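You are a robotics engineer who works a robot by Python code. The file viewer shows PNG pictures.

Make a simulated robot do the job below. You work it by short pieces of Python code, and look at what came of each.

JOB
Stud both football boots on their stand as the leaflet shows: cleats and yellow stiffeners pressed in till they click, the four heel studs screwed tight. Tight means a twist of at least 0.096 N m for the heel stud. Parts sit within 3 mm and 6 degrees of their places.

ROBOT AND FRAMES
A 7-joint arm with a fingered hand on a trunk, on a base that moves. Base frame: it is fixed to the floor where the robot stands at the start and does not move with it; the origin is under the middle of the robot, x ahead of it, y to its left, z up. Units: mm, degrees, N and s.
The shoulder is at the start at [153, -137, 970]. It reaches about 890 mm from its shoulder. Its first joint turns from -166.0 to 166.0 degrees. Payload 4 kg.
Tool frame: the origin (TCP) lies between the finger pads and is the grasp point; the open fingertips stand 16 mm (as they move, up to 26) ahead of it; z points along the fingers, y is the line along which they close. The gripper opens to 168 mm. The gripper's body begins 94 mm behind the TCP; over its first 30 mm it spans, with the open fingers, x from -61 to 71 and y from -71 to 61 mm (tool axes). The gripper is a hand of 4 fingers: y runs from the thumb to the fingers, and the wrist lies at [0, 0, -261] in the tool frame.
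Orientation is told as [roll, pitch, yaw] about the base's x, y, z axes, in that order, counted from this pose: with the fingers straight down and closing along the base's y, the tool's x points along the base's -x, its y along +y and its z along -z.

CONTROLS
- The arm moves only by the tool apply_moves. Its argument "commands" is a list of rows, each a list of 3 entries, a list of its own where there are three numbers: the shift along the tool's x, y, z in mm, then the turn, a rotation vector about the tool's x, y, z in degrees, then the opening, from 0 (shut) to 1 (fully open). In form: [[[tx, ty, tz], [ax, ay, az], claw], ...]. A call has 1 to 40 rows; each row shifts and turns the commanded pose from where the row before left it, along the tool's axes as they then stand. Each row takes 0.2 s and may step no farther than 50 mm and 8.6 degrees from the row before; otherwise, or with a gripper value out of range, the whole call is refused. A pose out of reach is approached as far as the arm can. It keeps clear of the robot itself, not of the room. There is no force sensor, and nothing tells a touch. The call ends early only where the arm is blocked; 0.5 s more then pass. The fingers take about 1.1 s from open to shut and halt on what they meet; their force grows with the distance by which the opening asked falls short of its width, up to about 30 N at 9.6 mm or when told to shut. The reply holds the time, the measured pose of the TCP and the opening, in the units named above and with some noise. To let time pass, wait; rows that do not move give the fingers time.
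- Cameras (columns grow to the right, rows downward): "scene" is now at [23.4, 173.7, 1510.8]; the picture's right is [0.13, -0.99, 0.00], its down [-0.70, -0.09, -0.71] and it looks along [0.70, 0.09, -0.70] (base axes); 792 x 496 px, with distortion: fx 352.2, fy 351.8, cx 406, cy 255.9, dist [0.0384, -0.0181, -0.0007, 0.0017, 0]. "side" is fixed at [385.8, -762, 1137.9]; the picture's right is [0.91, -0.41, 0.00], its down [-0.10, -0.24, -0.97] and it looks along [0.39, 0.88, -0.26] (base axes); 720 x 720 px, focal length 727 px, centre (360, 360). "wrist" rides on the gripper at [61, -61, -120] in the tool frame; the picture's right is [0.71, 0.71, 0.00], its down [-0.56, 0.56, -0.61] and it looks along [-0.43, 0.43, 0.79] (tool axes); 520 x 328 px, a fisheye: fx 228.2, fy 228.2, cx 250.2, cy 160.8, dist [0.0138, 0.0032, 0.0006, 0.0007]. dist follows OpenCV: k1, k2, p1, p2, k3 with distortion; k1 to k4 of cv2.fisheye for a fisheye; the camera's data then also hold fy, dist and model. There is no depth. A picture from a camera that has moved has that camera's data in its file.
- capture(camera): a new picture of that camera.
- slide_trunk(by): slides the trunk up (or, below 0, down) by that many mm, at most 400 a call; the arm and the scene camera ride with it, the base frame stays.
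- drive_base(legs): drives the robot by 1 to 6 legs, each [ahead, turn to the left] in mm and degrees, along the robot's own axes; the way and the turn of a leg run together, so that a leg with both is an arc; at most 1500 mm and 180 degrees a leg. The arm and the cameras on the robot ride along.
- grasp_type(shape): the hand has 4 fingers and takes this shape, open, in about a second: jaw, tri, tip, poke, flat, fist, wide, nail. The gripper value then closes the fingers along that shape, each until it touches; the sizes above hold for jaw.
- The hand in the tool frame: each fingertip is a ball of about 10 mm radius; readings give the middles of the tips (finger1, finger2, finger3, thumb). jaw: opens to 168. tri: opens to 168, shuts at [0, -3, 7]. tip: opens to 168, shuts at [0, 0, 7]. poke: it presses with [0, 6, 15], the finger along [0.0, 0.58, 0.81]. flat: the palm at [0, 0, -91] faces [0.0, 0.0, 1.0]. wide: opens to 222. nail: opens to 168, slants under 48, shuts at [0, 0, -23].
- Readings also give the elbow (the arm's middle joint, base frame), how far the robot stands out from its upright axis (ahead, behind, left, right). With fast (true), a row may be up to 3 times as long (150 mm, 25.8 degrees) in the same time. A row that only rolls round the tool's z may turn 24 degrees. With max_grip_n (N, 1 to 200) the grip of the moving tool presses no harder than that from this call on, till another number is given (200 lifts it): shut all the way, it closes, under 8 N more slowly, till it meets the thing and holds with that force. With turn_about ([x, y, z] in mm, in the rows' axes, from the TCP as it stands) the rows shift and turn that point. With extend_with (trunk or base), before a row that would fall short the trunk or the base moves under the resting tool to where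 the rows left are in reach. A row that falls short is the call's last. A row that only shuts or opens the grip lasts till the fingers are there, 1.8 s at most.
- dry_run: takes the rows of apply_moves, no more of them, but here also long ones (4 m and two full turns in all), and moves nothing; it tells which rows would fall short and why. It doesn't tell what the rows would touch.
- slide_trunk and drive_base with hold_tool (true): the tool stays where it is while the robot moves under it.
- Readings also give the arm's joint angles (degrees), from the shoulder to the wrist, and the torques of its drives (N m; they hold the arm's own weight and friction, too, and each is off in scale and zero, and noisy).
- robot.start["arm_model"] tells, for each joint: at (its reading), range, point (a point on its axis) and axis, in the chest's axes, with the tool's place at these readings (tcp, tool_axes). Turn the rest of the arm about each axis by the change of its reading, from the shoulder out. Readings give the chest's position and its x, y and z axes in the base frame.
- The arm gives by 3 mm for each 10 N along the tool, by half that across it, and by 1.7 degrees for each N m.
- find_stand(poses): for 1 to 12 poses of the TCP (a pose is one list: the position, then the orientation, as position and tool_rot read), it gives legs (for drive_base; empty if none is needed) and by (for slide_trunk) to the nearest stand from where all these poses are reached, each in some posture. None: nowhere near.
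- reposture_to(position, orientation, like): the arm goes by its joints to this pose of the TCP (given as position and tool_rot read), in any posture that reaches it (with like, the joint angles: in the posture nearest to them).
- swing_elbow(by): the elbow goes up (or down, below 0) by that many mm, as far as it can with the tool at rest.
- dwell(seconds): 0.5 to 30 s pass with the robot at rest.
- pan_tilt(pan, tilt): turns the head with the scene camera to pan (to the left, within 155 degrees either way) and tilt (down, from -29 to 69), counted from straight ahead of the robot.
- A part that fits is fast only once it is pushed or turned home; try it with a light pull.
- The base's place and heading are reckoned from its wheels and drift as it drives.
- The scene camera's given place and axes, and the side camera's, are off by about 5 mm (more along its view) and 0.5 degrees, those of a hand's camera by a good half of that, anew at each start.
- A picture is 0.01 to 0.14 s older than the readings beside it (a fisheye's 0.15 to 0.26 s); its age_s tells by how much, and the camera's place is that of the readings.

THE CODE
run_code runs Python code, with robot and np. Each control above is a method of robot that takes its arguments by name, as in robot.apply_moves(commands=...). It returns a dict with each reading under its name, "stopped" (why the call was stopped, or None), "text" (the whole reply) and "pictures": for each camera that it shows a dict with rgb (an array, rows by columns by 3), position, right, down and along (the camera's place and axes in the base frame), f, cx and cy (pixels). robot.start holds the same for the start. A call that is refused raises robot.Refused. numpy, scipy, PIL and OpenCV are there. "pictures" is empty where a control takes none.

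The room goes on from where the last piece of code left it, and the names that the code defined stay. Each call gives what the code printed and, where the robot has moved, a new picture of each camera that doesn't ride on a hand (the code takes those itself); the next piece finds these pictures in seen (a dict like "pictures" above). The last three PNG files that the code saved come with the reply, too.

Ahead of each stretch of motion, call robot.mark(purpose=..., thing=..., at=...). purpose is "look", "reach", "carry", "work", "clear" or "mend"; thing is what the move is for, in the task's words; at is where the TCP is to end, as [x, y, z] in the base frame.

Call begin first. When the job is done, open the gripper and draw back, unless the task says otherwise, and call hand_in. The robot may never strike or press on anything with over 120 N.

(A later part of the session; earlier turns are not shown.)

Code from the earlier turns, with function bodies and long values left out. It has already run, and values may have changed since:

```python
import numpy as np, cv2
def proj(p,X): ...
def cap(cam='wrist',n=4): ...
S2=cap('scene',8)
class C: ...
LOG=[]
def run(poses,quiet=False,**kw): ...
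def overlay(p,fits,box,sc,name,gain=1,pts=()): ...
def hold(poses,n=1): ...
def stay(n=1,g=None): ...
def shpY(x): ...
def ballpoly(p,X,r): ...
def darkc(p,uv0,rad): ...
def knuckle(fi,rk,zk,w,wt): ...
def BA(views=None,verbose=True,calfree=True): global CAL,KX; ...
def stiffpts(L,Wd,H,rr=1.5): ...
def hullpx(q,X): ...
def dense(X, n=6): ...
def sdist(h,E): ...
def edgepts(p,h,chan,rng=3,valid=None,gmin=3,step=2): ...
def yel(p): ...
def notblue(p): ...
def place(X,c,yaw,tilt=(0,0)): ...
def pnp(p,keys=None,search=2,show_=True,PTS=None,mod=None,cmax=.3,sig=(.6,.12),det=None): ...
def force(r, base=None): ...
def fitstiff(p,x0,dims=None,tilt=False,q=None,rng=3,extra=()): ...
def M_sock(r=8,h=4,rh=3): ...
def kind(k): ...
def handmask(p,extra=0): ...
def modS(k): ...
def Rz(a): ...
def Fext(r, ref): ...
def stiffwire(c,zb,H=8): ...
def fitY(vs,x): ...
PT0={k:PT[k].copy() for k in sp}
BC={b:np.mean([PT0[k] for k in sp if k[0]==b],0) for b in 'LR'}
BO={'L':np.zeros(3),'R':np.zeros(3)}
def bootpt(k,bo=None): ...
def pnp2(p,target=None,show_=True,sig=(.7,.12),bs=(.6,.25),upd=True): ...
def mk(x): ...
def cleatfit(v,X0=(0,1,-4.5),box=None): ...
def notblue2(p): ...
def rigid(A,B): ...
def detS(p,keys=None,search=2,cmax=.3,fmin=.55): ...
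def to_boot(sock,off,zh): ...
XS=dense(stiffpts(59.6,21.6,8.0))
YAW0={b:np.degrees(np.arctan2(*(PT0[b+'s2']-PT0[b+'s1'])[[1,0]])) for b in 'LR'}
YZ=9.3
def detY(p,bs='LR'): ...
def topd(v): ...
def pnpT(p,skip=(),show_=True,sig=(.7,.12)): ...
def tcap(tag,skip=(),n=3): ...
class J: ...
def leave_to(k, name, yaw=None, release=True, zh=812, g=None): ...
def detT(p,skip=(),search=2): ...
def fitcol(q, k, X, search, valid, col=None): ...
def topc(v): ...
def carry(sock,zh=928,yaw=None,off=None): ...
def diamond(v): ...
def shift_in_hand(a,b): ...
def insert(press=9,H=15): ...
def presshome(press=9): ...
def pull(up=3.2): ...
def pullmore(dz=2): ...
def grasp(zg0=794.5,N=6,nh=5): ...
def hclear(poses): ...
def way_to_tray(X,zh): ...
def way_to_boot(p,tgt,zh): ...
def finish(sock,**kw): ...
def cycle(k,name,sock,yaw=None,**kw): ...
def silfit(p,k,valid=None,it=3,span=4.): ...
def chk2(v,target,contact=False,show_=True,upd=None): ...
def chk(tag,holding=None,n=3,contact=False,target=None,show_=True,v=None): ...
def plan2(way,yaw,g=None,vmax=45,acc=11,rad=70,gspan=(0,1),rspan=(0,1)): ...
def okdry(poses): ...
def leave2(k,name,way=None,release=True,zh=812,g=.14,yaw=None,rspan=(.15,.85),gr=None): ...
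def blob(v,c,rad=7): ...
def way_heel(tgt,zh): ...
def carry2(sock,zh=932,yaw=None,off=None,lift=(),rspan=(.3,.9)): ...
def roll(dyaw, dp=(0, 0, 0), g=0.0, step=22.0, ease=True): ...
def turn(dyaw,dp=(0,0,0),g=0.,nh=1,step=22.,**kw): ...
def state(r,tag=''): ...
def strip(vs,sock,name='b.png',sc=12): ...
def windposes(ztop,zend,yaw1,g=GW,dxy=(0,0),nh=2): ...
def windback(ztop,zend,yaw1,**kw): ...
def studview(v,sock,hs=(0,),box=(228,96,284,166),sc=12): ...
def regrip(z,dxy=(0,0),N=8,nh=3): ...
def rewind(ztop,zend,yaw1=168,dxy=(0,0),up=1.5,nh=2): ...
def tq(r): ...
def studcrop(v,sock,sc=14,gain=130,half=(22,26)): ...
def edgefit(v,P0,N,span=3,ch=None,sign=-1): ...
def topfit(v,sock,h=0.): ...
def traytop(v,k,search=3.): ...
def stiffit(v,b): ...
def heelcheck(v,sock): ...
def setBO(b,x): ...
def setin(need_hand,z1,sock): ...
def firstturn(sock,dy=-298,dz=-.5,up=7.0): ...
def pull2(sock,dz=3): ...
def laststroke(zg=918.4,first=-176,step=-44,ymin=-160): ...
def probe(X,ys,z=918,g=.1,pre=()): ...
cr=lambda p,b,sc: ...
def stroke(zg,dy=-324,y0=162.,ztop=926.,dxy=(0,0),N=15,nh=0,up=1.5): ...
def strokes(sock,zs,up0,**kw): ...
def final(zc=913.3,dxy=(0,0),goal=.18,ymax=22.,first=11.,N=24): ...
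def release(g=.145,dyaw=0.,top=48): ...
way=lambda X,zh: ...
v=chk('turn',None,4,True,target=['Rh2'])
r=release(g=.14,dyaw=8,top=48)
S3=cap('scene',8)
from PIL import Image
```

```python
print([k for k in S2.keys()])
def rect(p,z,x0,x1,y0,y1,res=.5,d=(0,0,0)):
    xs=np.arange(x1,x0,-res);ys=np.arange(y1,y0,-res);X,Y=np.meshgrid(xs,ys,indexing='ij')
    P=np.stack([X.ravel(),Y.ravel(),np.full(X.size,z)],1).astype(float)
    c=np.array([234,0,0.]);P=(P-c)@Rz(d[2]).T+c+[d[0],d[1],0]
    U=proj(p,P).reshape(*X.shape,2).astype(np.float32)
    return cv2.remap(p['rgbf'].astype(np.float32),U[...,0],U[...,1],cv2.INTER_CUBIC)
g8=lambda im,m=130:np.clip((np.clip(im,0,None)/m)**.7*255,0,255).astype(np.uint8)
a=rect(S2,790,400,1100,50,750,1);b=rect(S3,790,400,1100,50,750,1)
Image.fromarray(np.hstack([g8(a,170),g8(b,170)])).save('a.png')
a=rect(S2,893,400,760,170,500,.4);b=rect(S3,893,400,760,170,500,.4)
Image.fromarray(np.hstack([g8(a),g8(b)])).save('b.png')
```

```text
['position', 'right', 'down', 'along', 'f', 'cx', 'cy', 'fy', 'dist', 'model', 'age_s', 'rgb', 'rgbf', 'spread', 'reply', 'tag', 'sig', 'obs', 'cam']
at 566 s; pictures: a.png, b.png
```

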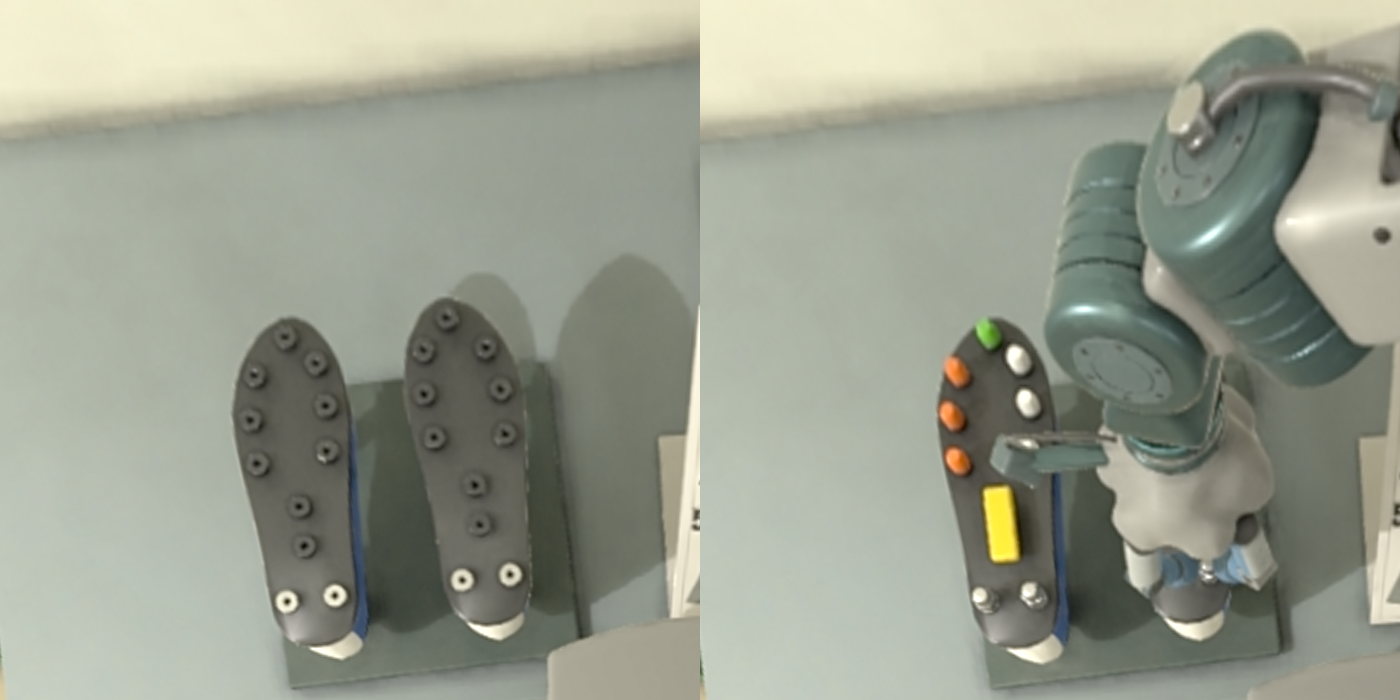

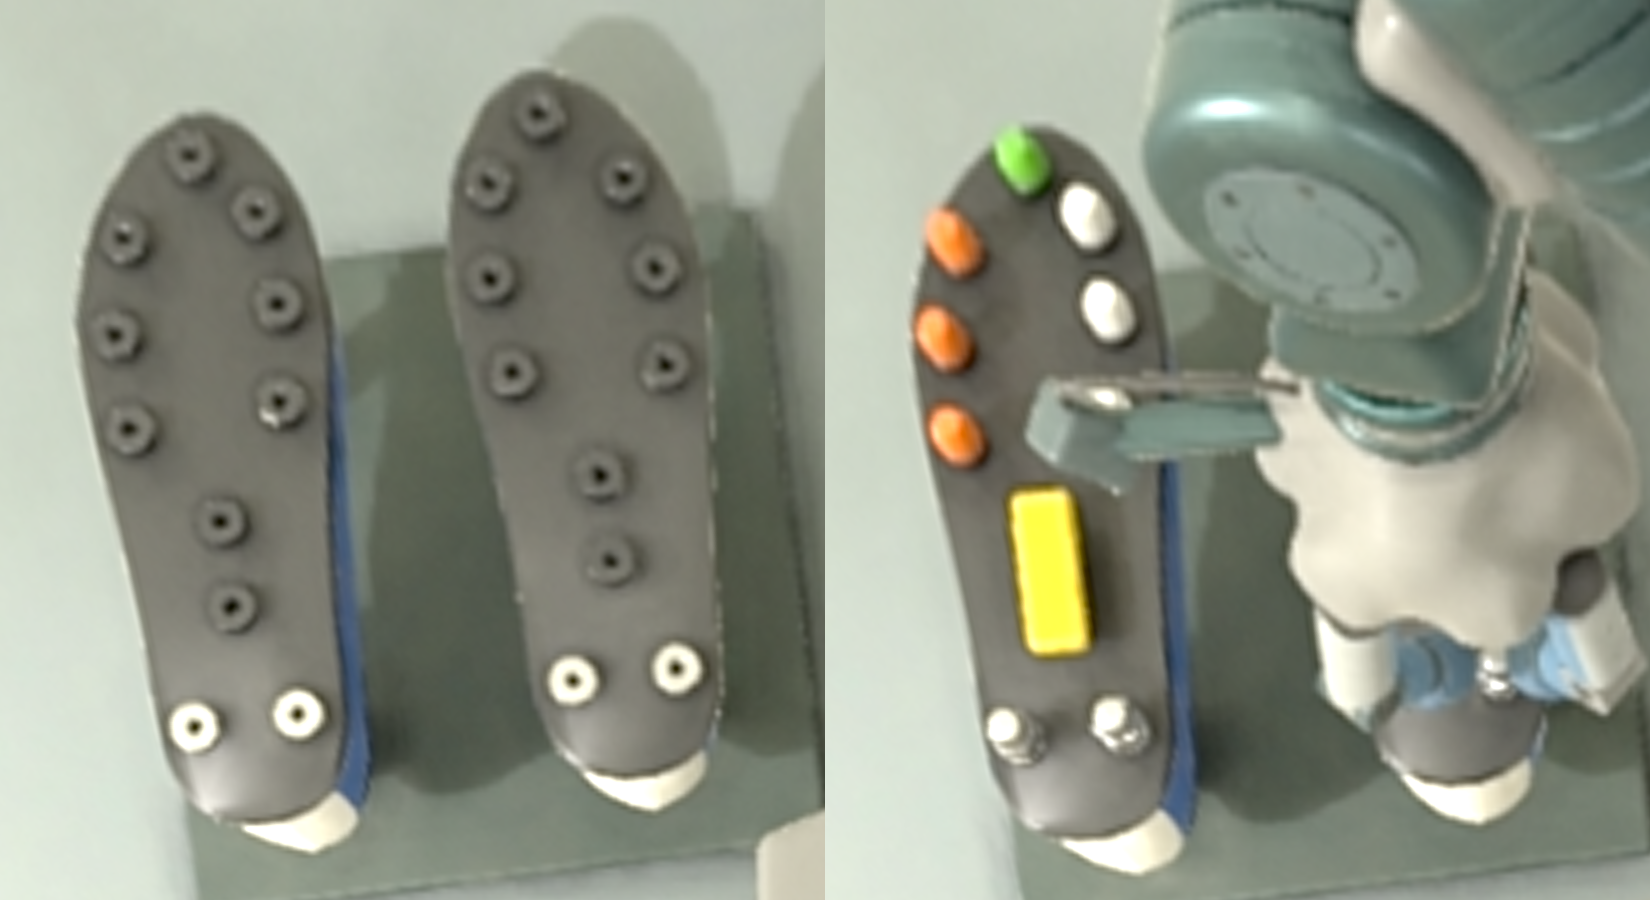

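```python
from scipy.optimize import least_squares
from scipy import ndimage as ndi
def samp(p,X,d=(0,0,0)):
    c=np.array([234,0,0.]);X=(np.asarray(X,float)-c)@Rz(d[2]).T+c+[d[0],d[1],0]
    U=proj(p,X);im=p['rgbf'].mean(2);return ndi.map_coordinates(im,[U[:,1],U[:,0]],order=3,mode='nearest')
def edge(p,X,n,rng=9,d=(0,0,0),sign=0):
    t=np.arange(-rng,rng+.01,.25);out=[]
    P=(X[:,None]+t[None,:,None]*n[:,None]).reshape(-1,3);V=samp(p,P,d).reshape(len(X),-1)
    G=ndi.gaussian_filter1d(V,3,axis=1,order=1)*4;G=np.abs(G) if sign==0 else G*sign
    for g in G:
        i=int(np.argmax(g[3:-3]))+3;w=np.clip(g[max(i-8,0):i+9]-g[i]*.5,0,None);out.append(((t[max(i-8,0):i+9]*w).sum()/max(w.sum(),1e-9),g[i]))
    return np.array(out)
a=rect(S2,776,330,1150,-50,800,1);b=rect(S3,776,330,1150,-50,800,1)
Image.fromarray(np.hstack([g8(a,170),g8(b,170)])).save('a.png')
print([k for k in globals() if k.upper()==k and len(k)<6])
```

```text
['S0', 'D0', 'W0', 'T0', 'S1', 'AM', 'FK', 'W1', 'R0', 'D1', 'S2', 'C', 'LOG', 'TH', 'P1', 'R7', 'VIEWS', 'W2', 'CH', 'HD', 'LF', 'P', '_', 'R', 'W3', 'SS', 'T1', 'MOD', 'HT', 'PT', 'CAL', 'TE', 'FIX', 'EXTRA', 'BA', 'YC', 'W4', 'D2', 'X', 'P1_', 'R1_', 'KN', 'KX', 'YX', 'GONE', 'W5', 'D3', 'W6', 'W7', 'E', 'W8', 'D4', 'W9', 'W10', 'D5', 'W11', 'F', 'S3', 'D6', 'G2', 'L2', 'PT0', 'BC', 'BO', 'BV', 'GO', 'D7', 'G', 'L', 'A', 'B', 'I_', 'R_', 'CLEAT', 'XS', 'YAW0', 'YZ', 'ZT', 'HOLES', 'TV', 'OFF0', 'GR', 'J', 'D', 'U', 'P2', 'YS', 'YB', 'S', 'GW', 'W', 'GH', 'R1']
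at 566 s; pictures: a.png
```

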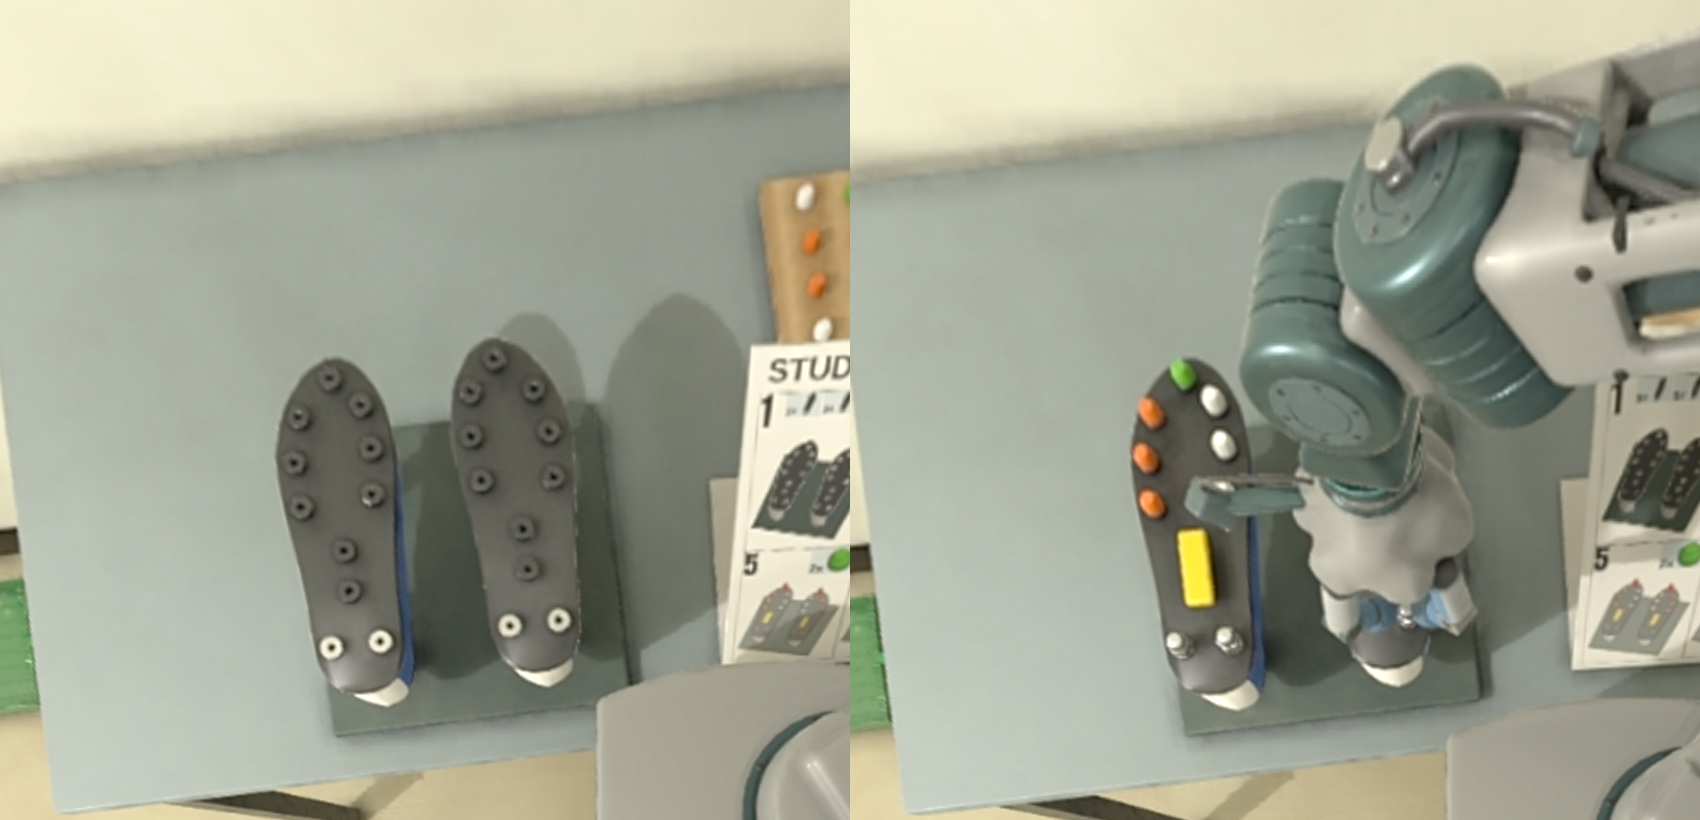

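```python
import types
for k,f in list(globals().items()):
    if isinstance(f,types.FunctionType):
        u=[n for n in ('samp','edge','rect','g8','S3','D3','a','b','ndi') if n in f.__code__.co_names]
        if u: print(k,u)
def W_(px,py,z,z0=776):
    X=np.array([1150-py,800-px,z0],float);c=np.array(S2['position']);return c+(X-c)*(z-c[2])/(z0-c[2])
def line(a,b,z,n=25):
    A,B=W_(*a,z),W_(*b,z);X=A+(B-A)*np.linspace(0,1,n)[:,None];t=(B-A)/np.linalg.norm(B-A);nn=np.array([-t[1],t[0],0]);return X,np.tile(nn,(n,1))
Ls={'table near':(line((70,812),(580,755),776)),'table left':line((10,490),(50,790),776),'stand near':line((345,735),(590,710),788),'stand right':line((617,590),(625,670),788),'leaflet base left':line((711,485),(717,560),778)}
for k,(X,n) in Ls.items():
    e2=edge(S2,X,n,7);e3=edge(S3,X,n,7);print(k,n[0].round(2),'start %.2f now %.2f diff %.2f sd %.2f'%(np.median(e2[:,0]),np.median(e3[:,0]),np.median(e3[:,0]-e2[:,0]),np.std(e3[:,0]-e2[:,0])))
# left sole outline
pix=[(190,113),(165,122),(135,148),(105,195),(85,255),(79,320),(88,390),(104,470),(122,550),(140,630),(157,710),(172,770),(225,118),(255,135),(285,175),(310,230),(250,822),(280,819),(310,808)]
X=np.array([[760-py*.4,500-px*.4,893] for px,py in pix],float)
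ctr=np.array([[min(max(x[0],470),670),0,893] for x in X]);ctr[:,1]=392+(ctr[:,0]-470)*.13;n=X-ctr;n/=np.linalg.norm(n,axis=1)[:,None]
e2=edge(S2,X,n,9,sign=1);e3=edge(S3,X,n,9,sign=1)
for x,nn,a,b in zip(X,n,e2,e3): print(x[:2].round(),nn[:2].round(2),a.round(2),b.round(2),round(b[0]-a[0],2))
```

```text
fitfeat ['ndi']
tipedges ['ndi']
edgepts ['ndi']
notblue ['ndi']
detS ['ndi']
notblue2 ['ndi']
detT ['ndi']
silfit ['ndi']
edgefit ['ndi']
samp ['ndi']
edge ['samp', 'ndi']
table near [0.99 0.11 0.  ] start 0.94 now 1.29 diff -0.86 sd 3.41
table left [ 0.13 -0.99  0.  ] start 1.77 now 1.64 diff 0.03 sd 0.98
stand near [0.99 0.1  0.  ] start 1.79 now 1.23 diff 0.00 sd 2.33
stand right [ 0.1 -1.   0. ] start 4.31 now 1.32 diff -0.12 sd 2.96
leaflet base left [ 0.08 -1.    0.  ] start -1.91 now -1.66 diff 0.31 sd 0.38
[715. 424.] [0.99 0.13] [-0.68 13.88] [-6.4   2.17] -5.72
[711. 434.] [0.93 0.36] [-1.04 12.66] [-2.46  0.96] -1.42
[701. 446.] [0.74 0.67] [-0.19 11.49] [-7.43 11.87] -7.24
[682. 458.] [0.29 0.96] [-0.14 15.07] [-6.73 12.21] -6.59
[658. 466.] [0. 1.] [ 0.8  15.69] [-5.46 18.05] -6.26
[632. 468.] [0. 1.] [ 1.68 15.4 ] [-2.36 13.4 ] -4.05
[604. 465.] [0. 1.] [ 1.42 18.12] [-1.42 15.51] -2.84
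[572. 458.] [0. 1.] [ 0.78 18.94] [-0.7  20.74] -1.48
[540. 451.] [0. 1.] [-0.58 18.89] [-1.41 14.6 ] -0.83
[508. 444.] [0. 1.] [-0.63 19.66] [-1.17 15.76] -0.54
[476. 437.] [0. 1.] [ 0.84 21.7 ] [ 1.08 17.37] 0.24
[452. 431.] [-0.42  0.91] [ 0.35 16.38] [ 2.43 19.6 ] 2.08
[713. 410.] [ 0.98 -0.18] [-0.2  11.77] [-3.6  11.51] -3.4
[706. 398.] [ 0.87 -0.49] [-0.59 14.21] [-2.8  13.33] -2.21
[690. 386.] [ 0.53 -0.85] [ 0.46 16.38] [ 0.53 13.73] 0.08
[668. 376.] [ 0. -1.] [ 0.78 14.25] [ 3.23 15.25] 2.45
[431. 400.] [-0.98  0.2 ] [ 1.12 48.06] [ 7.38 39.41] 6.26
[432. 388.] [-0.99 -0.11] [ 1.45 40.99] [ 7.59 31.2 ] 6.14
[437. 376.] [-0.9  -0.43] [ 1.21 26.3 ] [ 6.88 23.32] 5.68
at 566 s; pictures: none, as the robot has not moved
```

```python
ok=[0,2,3,4,5,6,7,8,9,10,11,12,13,14,15,16,17,18]
from scipy.interpolate import splprep,splev
order=[15,14,13,12,0,1,2,3,4,5,6,7,8,9,10,11]
Q=(X+n*e2[:,:1])[order][:,:2];tck,u=splprep(Q.T,s=2);uu=np.linspace(0,1,120);Qs=np.array(splev(uu,tck)).T;T_=np.array(splev(uu,tck,der=1)).T;T_/=np.linalg.norm(T_,axis=1)[:,None]
Ns=np.c_[T_[:,1],-T_[:,0],np.zeros(len(uu))];Xs=np.c_[Qs,np.full(len(uu),893.)]
if Ns[60]@(Xs[60]-BC['L'])<0: Ns=-Ns
Xs=np.r_[Xs,X[16:]];Ns=np.r_[Ns,n[16:]]
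def solefit(p,Xs,Ns,b,x0):
    x=np.array(x0,float);e0=edge(S2,Xs,Ns,4,sign=1);X0=Xs+Ns*e0[:,:1]
    for it in range(3):
        X1=BC[b]+(X0-BC[b])@Rz(x[2]).T+[x[0],x[1],0];X1[:,2]=893;e=edge(p,X1,Ns,4,sign=1);m=(e[:,1]>8)&(e0[:,1]>8)
        A=np.c_[Ns[:,:2],np.cross(X1-BC[b],Ns)[:,2]*np.pi/180]
        o=least_squares(lambda d:(A[m]@d-e[m,0])/.4,np.zeros(3),loss='cauchy');x+=o.x
    return x,m.sum(),np.median(np.abs(o.fun))*.4
print(BC,solefit(S3,Xs,Ns,'L',(-6,-2.7,-1)))
for i,l in enumerate(LOG):
    if np.linalg.norm(l['p'][:2]-PT0['LY'][:2])<12 and l['p'][2]<990:
        r_=l['r'];print(i,r_['time_s'],l['p'].round(1),round(l['g'],3),r_['tool_rot'],r_['shape'],r_['fingertips'])
print(XS.min(0),XS.max(0),YZ,YAW0)
```

```text
{'L': array([588.72, 407.93, 897.14]), 'R': array([606.61, 260.98, 897.12])} (array([-6.11, -2.93, -1.1 ]), np.int64(113), np.float64(0.17124814823385803))
7 27.5 [532.3 401.1 931. ] 0.0 [0.0, -0.1, -37.9] jaw [[21.2, -0.2, 5.1], [0.1, 21.1, 5.7], [-19.2, -0.5, 5.8], [-0.6, -20.2, 4.9]]
8 28.8 [532.8 401.1 923. ] 0.0 [0.0, -0.1, -37.9] jaw [[21.2, -0.2, 5.1], [0.1, 21.1, 5.7], [-19.2, -0.5, 5.8], [-0.6, -20.2, 4.9]]
9 29.3 [532.8 401.1 919.5] 0.0 [0.0, 0.0, -37.9] jaw [[21.2, -0.2, 5.1], [0.1, 21.1, 5.7], [-19.2, -0.5, 5.8], [-0.6, -20.2, 4.9]]
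10 29.8 [532.8 401.1 916.5] 0.0 [0.1, 0.0, -38.0] jaw [[21.2, -0.2, 5.1], [0.1, 21.1, 5.7], [-19.2, -0.5, 5.8], [-0.6, -20.2, 4.9]]
11 30.3 [532.8 401.1 913.5] 0.0 [0.1, 0.0, -37.9] jaw [[21.2, -0.2, 5.1], [0.1, 21.1, 5.7], [-19.2, -0.5, 5.8], [-0.6, -20.2, 4.9]]
12 30.8 [532.8 401.1 910.5] 0.0 [0.2, 0.0, -37.9] jaw [[21.2, -0.2, 5.1], [0.1, 21.1, 5.7], [-19.2, -0.5, 5.8], [-0.6, -20.2, 4.9]]
13 31.5 [532.8 401.1 907.5] 0.0 [0.3, 0.1, -38.0] jaw [[21.2, -0.2, 5.1], [-0.9, 20.5, 4.1], [-20.2, -0.1, 3.7], [-0.6, -20.2, 4.9]]
14 32.2 [532.8 401.1 904.5] 0.0 [0.4, 0.2, -38.1] jaw [[21.2, -0.2, 5.1], [-0.9, 20.5, 4.1], [-20.2, -0.1, 3.7], [-0.6, -20.2, 4.9]]
15 32.9 [532.8 401.1 901.5] 0.0 [0.6, 0.2, -37.8] jaw [[21.2, -0.2, 5.1], [-0.9, 20.5, 4.1], [-20.2, -0.1, 3.7], [-0.6, -20.2, 4.9]]
16 34.2 [532.8 401.1 924. ] 0.0 [-0.1, 0.0, -37.9] jaw [[21.2, -0.2, 5.1], [-0.9, 20.5, 4.1], [-19.9, 0.2, 4.4], [-0.6, -20.2, 4.9]]
17 34.9 [532.8 401.1 920.3] 0.0 [0.0, -0.1, -37.9] jaw [[21.2, -0.2, 5.1], [-0.9, 20.5, 4.1], [-19.9, 0.2, 4.4], [-0.6, -20.2, 4.9]]
18 36.1 [532.8 401.1 920.3] 0.31 [0.0, -0.2, -38.0] jaw [[35.8, -0.3, 6.4], [0.2, 36.2, 6.2], [-36.6, 0.0, 6.5], [0.4, -35.6, 7.6]]
[-29.8 -10.8  -8. ] [29.8 10.8  0. ] 9.3 {'L': np.float64(6.999628324138808), 'R': np.float64(6.915672511808875)}
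at 566 s; pictures: none, as the robot has not moved
```

```python
v=chk('after',None,5,False,target=['RY'])
print(v['bo'],v['est'][0])
for b in 'R':
    print(stiffit(v,b))
Image.fromarray(g8(cv2.resize(v['rgbf'],None,fx=3,fy=3,interpolation=cv2.INTER_CUBIC),190)).save('b.png')
# right heel outline in the scene picture
pix=[(560,752),(575,766),(595,774),(620,777),(645,776),(670,769),(690,757),(705,740),(548,735)]
Xr=np.array([[760-py*.4,500-px*.4,893] for px,py in pix],float);nr=Xr-[484,248,893];nr/=np.linalg.norm(nr,axis=1)[:,None]
a_=edge(S2,Xr,nr,5,sign=1);b_=edge(S3,Xr,nr,5,sign=1)
for x,nn,a,b in zip(Xr,nr,a_,b_): print(x[:2].round(),nn[:2].round(2),a.round(2),b.round(2),round(b[0]-a[0],2))
```

```text
after n 7 rms 0.13 est [490.28 224.51 961.57] est-cmd [ 0.37  0.53 -1.43] [ 0.06 -0.01 -0.11] boots [-7.   -4.   -0.96] [-0.52 -3.36 -0.94] rel [ 60.13  26.35 -64.47] sd [0.39 0.31 0.52]
{'L': array([-7.  , -4.  , -0.96]), 'R': array([-0.52, -3.36, -0.94])} [490.28 224.51 961.57]
(array([-0.8 , -3.86, -1.45]), np.float64(0.0035625244348362582), array([0.06, 0.14, 0.13, 0.06]), 72)
[459. 276.] [-0.66  0.75] [-3.16  7.44] [-1.41  6.06] 1.75
[454. 270.] [-0.81  0.59] [-3.46  7.52] [-1.56  7.95] 1.9
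[450. 262.] [-0.92  0.38] [ 0.15 43.4 ] [ 2.74 45.93] 2.59
[449. 252.] [-0.99  0.11] [ 1.26 41.89] [ 3.54 35.79] 2.29
[450. 242.] [-0.99 -0.17] [ 0.62 37.36] [ 3.43 33.65] 2.81
[452. 232.] [-0.89 -0.45] [ 0.64 25.29] [ 3.1 22.3] 2.46
[457. 224.] [-0.74 -0.67] [ 0.6  16.66] [ 3.   16.31] 2.4
[464. 218.] [-0.55 -0.83] [1.01 3.36] [2.16 7.7 ] 1.15
[466. 281.] [-0.48  0.88] [-3.13  1.47] [4.08 0.57] 7.22
at 566 s; pictures: b.png
```

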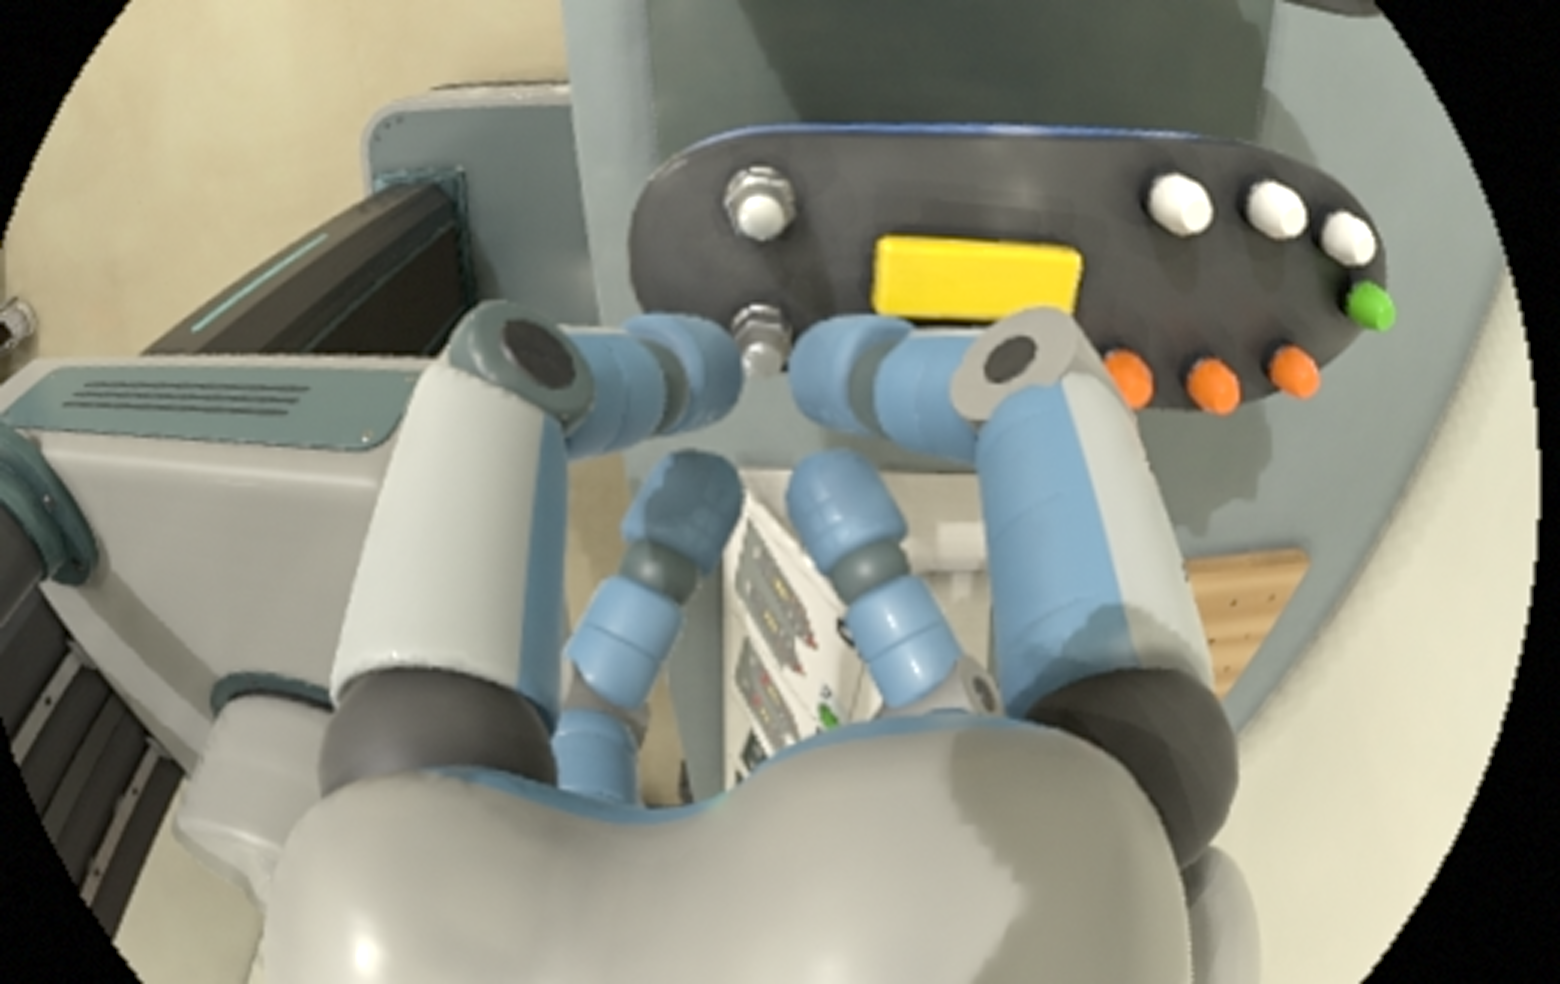

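```python
def prof(p,X,n,rng=10,d=(0,0,0)):
    t=np.arange(-rng,rng+.01,.1);P=(X[:,None]+t[None,:,None]*n[:,None]).reshape(-1,3)
    c=np.array([234,0,0.]);P=(P-c)@Rz(d[2]).T+c+[d[0],d[1],0];U=proj(p,P)
    return t,np.stack([ndi.map_coordinates(p['rgbf'][...,k],[U[:,1],U[:,0]],order=3).reshape(len(X),-1).mean(0) for k in range(3)],1)
def shift(p,X,n,rng=10,d=(0,0,0)):
    t,A=prof(S2,X,n,rng);t,B=prof(p,X,n,rng+5,d);A=np.gradient(A,axis=0);B=np.gradient(B,axis=0)
    cc=[(A*B[i:i+len(A)]).sum()/np.sqrt((A**2).sum()*(B[i:i+len(A)]**2).sum()) for i in range(len(B)-len(A)+1)];i=int(np.argmax(cc));return round(-5+i*.1,2),round(cc[i],3)
Ls={'table near a':line((70,812),(180,800),776,60),'table near b':line((450,768),(580,753),776,60),'table left a':line((4,430),(12,500),776,60),'table left b':line((42,730),(52,800),776,60),
'stand near a':line((345,733),(450,721),788,60),'stand near b':line((470,719),(590,706),788,60),'stand far':line((405,426),(420,424),788,20),'stand right':line((621,640),(625,675),788,40),'stand left':line((331,705),(334,728),788,30),'leaflet base left':line((711,485),(717,560),778,60),'leaflet base far':line((714,479),(730,477),778,20)}
for k,(X_,n_) in Ls.items(): print(k,X_.mean(0).round(),n_[0].round(2),shift(S3,X_,n_,7))
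A=np.hstack([g8(rect(S2,886,400,500,190,460,.3),150),g8(rect(S3,886,400,500,190,460,.3),150)][:1]);B=g8(rect(S3,886,400,500,190,460,.3),150)
Image.fromarray(np.vstack([A,B,np.dstack([A.mean(2),B.mean(2),B.mean(2)]).astype(np.uint8)])).save('a.png')
```

```text
table near a [344. 675. 776.] [0.99 0.11 0.  ] (-0.6, np.float32(0.848))
table near b [390. 285. 776.] [0.99 0.11 0.  ] (-0.8, np.float32(0.965))
table left a [685. 792. 776.] [ 0.11 -0.99  0.  ] (0.3, np.float32(1.0))
table left b [385. 753. 776.] [ 0.14 -0.99  0.  ] (0.8, np.float32(0.859))
stand near a [421. 399. 788.] [0.99 0.11 0.  ] (-0.4, np.float32(0.993))
stand near b [435. 268. 788.] [0.99 0.11 0.  ] (-0.3, np.float32(0.992))
stand far [718. 384. 788.] [0.99 0.13 0.  ] (-1.2, np.float32(0.99))
stand right [489. 177. 788.] [ 0.11 -0.99  0.  ] (0.4, np.float32(0.993))
stand left [431. 463. 788.] [ 0.13 -0.99  0.  ] (0.3, np.float32(0.985))
leaflet base left [627.  86. 778.] [ 0.08 -1.    0.  ] (0.4, np.float32(0.999))
leaflet base far [671.  78. 778.] [0.99 0.12 0.  ] (-1.0, np.float32(0.988))
at 566 s; pictures: a.png
```

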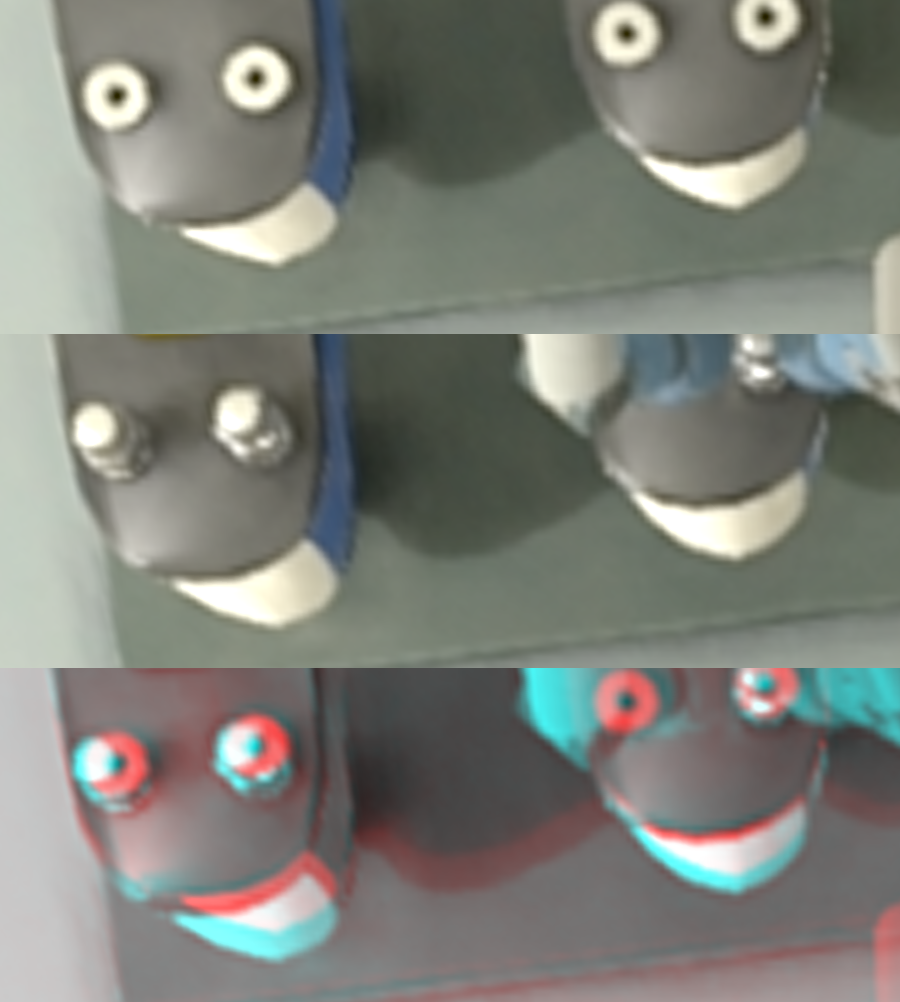

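```python
setBO('L',BO['L']);T=bootpt('LY');print(T)
yawL=-129.
robot.mark(purpose='mend',thing='left football boot',at=[float(T[0]),float(T[1]),919.])
Pp=plan2([np.array([T[0]-12,T[1]-50,964.]),np.array([T[0],T[1],944.])],yawL,g=.31,vmax=42,acc=11,rad=60)
for p in Pp: print(p[0].round(1),round(p[2],2))
okdry(Pp);print(hclear(Pp).min(0))
r=run(hold(Pp,1),quiet=True);C.yaw=yawL;J.ref=r
print(r['position'],r['joint angles'])
v=chk('Lmend',None,4,False,target=['LY']);print(stiffit(v,'L'))
S4=cap('scene',8)
Image.fromarray(g8(cv2.resize(v['rgbf'],None,fx=3,fy=3,interpolation=cv2.INTER_CUBIC),190)).save('b.png')
Image.fromarray(np.hstack([g8(rect(S2,893,400,760,170,500,.4)),g8(rect(S4,893,400,760,170,500,.4))])).save('a.png')
```

```text
[525.85 398.95 897.1 ]
[491.6 233.  963.1] 0.16
[495.1 251.2 963.2] 0.18
[500.3 278.4 963.4] 0.2
[507.  313.1 963.3] 0.22
[514.  347.5 960.5] 0.25
[519.8 373.8 954. ] 0.27
[523.8 390.6 947.4] 0.29
[525.8 398.9 944. ] 0.31
[165.63 109.07 255.41]
[524.9, 399.6, 941.7] [10.4, -91.6, 31.9, 86.9, -0.3, 61.1, 120.3]
Lmend n 4 rms 0.18 est [524.69 397.68 942.07] est-cmd [-1.16 -1.27 -1.93] [ 0.05  0.14 -0.07] boots [-5.49 -3.22 -0.86] [-1.24 -3.21 -0.98] rel [  2.68   1.95 -44.97] sd [0.5  0.49 0.51]
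(array([-5.85, -2.33, -0.6 ]), np.float64(-0.16485730304040058), array([2.9 , 0.41, 0.16, 0.03]), 61)
at 568 s; pictures: scene, side, b.png, a.png
```

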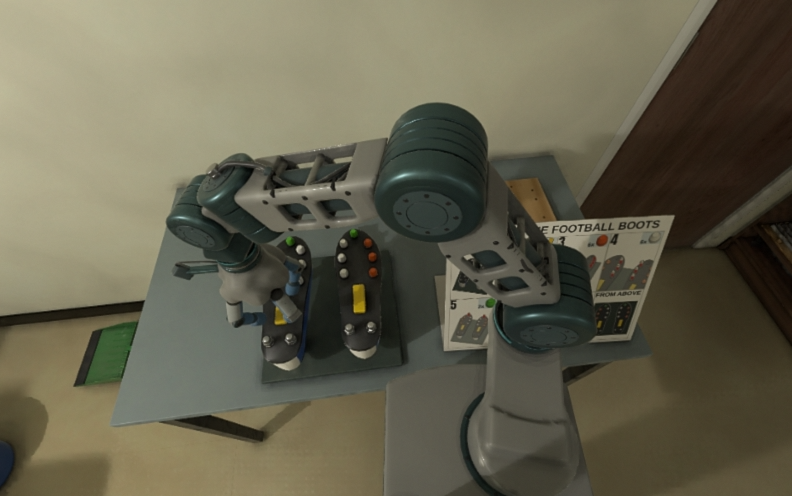

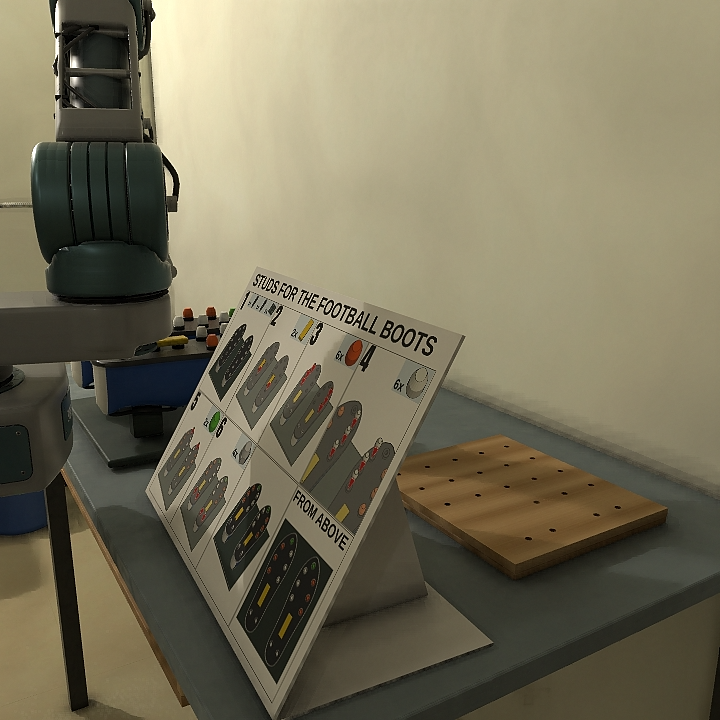

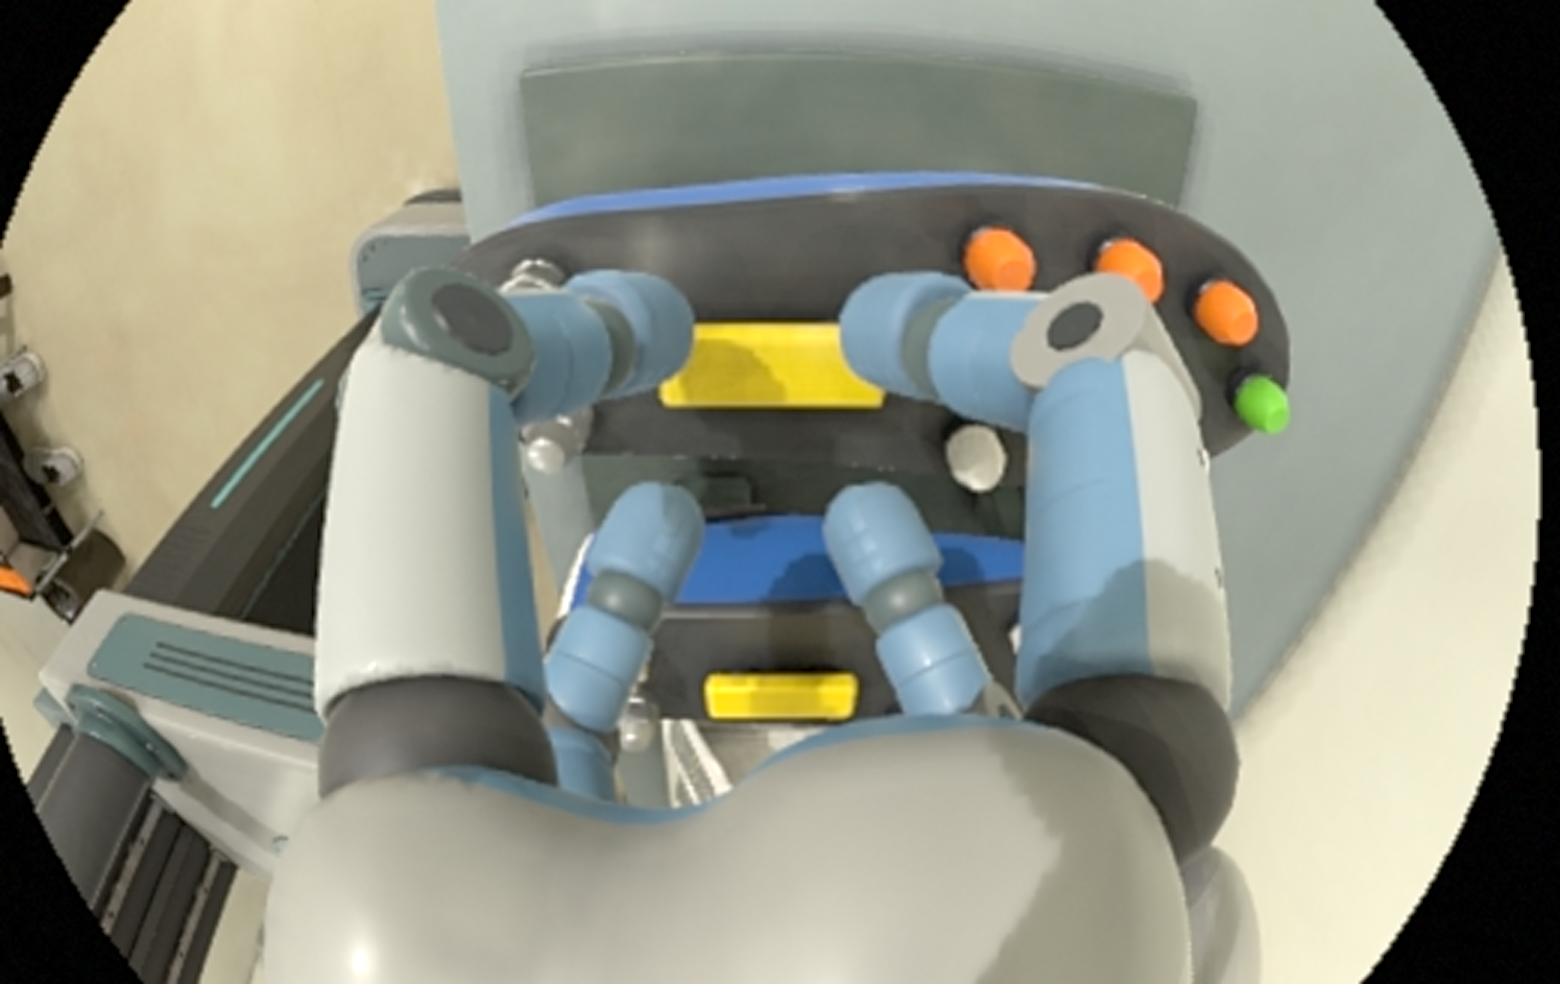

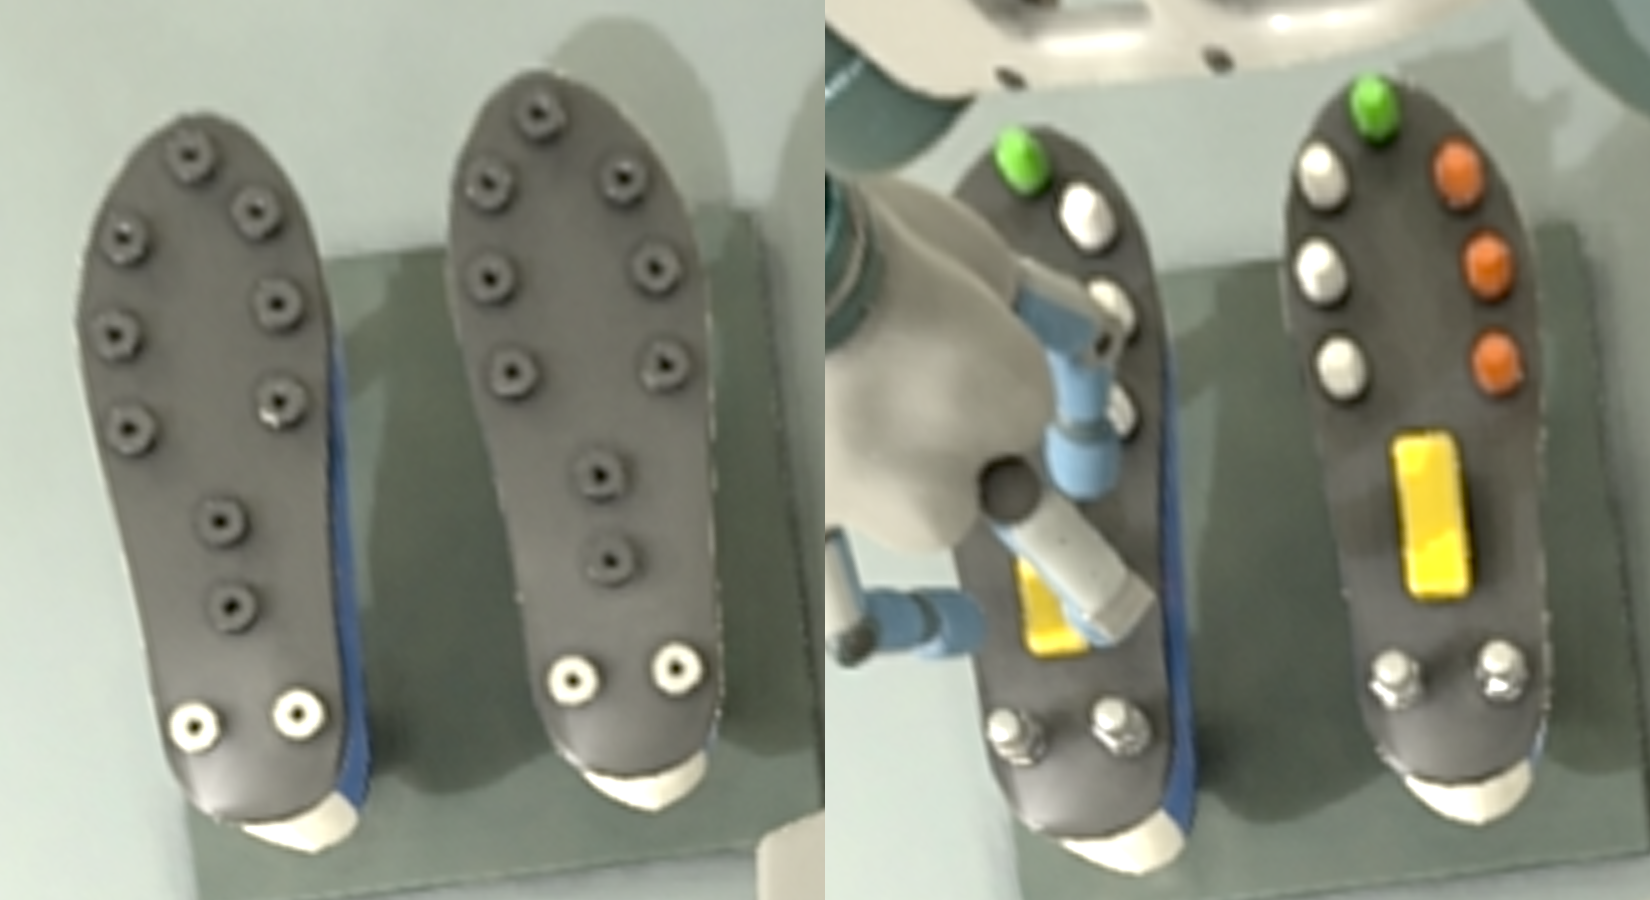

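```python
pixR=[(712,700),(716,600),(714,500),(712,400),(710,320),(706,250),(690,200),(660,145),(620,105),(575,78),(535,70),(495,83),(468,125),(452,180),(448,245),(458,320),(478,400),(500,490),(518,590),(532,680),(545,730)]
Xr=np.array([[760-py*.4,500-px*.4,893] for px,py in pixR],float)
ctr=np.array([[min(max(x[0],490),690),0,893] for x in Xr]);ctr[:,1]=250+(ctr[:,0]-490)*.1;nr=Xr-ctr;nr/=np.linalg.norm(nr,axis=1)[:,None]
tck,u=splprep(Xr[:,:2].T,s=6);uu=np.linspace(0,1,140);Qs=np.array(splev(uu,tck)).T;T_=np.array(splev(uu,tck,der=1)).T;T_/=np.linalg.norm(T_,axis=1)[:,None]
NR=np.c_[T_[:,1],-T_[:,0],np.zeros(len(uu))];XR=np.c_[Qs,np.full(len(uu),893.)]
if NR[70]@(XR[70]-BC['R'])<0: NR=-NR
hp=np.array([[760-py*.4,500-px*.4,893] for px,py in [(595,774),(607,776),(620,777),(632,777),(645,776),(658,773),(670,769),(680,764),(690,757)]],float);hn=hp-[484,248,893];hn/=np.linalg.norm(hn,axis=1)[:,None]
XR=np.r_[XR,hp];NR=np.r_[NR,hn]
print('R',solefit(S4,XR,NR,'R',(-2,-2.5,-1)))
for k,(X_,n_) in Ls.items(): print(k,n_[0].round(2),shift(S4,X_,n_,7))
A=g8(rect(S2,893,420,750,190,470,.33),150);B=g8(rect(S4,893,420,750,190,470,.33,d=(-.7,-.4,0)),150)
Image.fromarray(np.dstack([A.mean(2),B.mean(2),B.mean(2)]).astype(np.uint8)).save('a.png')
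```

```text
R (array([-2.68, -2.92, -1.32]), np.int64(32), np.float64(0.255403629338913))
table near a [0.99 0.11 0.  ] (-0.6, np.float32(0.845))
table near b [0.99 0.11 0.  ] (-0.9, np.float32(0.966))
table left a [ 0.11 -0.99  0.  ] (0.3, np.float32(0.999))
table left b [ 0.14 -0.99  0.  ] (0.7, np.float32(0.867))
stand near a [0.99 0.11 0.  ] (-0.5, np.float32(0.994))
stand near b [0.99 0.11 0.  ] (-0.3, np.float32(0.991))
stand far [0.99 0.13 0.  ] (-0.8, np.float32(0.997))
stand right [ 0.11 -0.99  0.  ] (0.3, np.float32(0.993))
stand left [ 0.13 -0.99  0.  ] (0.1, np.float32(0.991))
leaflet base left [ 0.08 -1.    0.  ] (0.4, np.float32(0.999))
leaflet base far [0.99 0.12 0.  ] (-1.2, np.float32(0.989))
at 568 s; pictures: a.png
```

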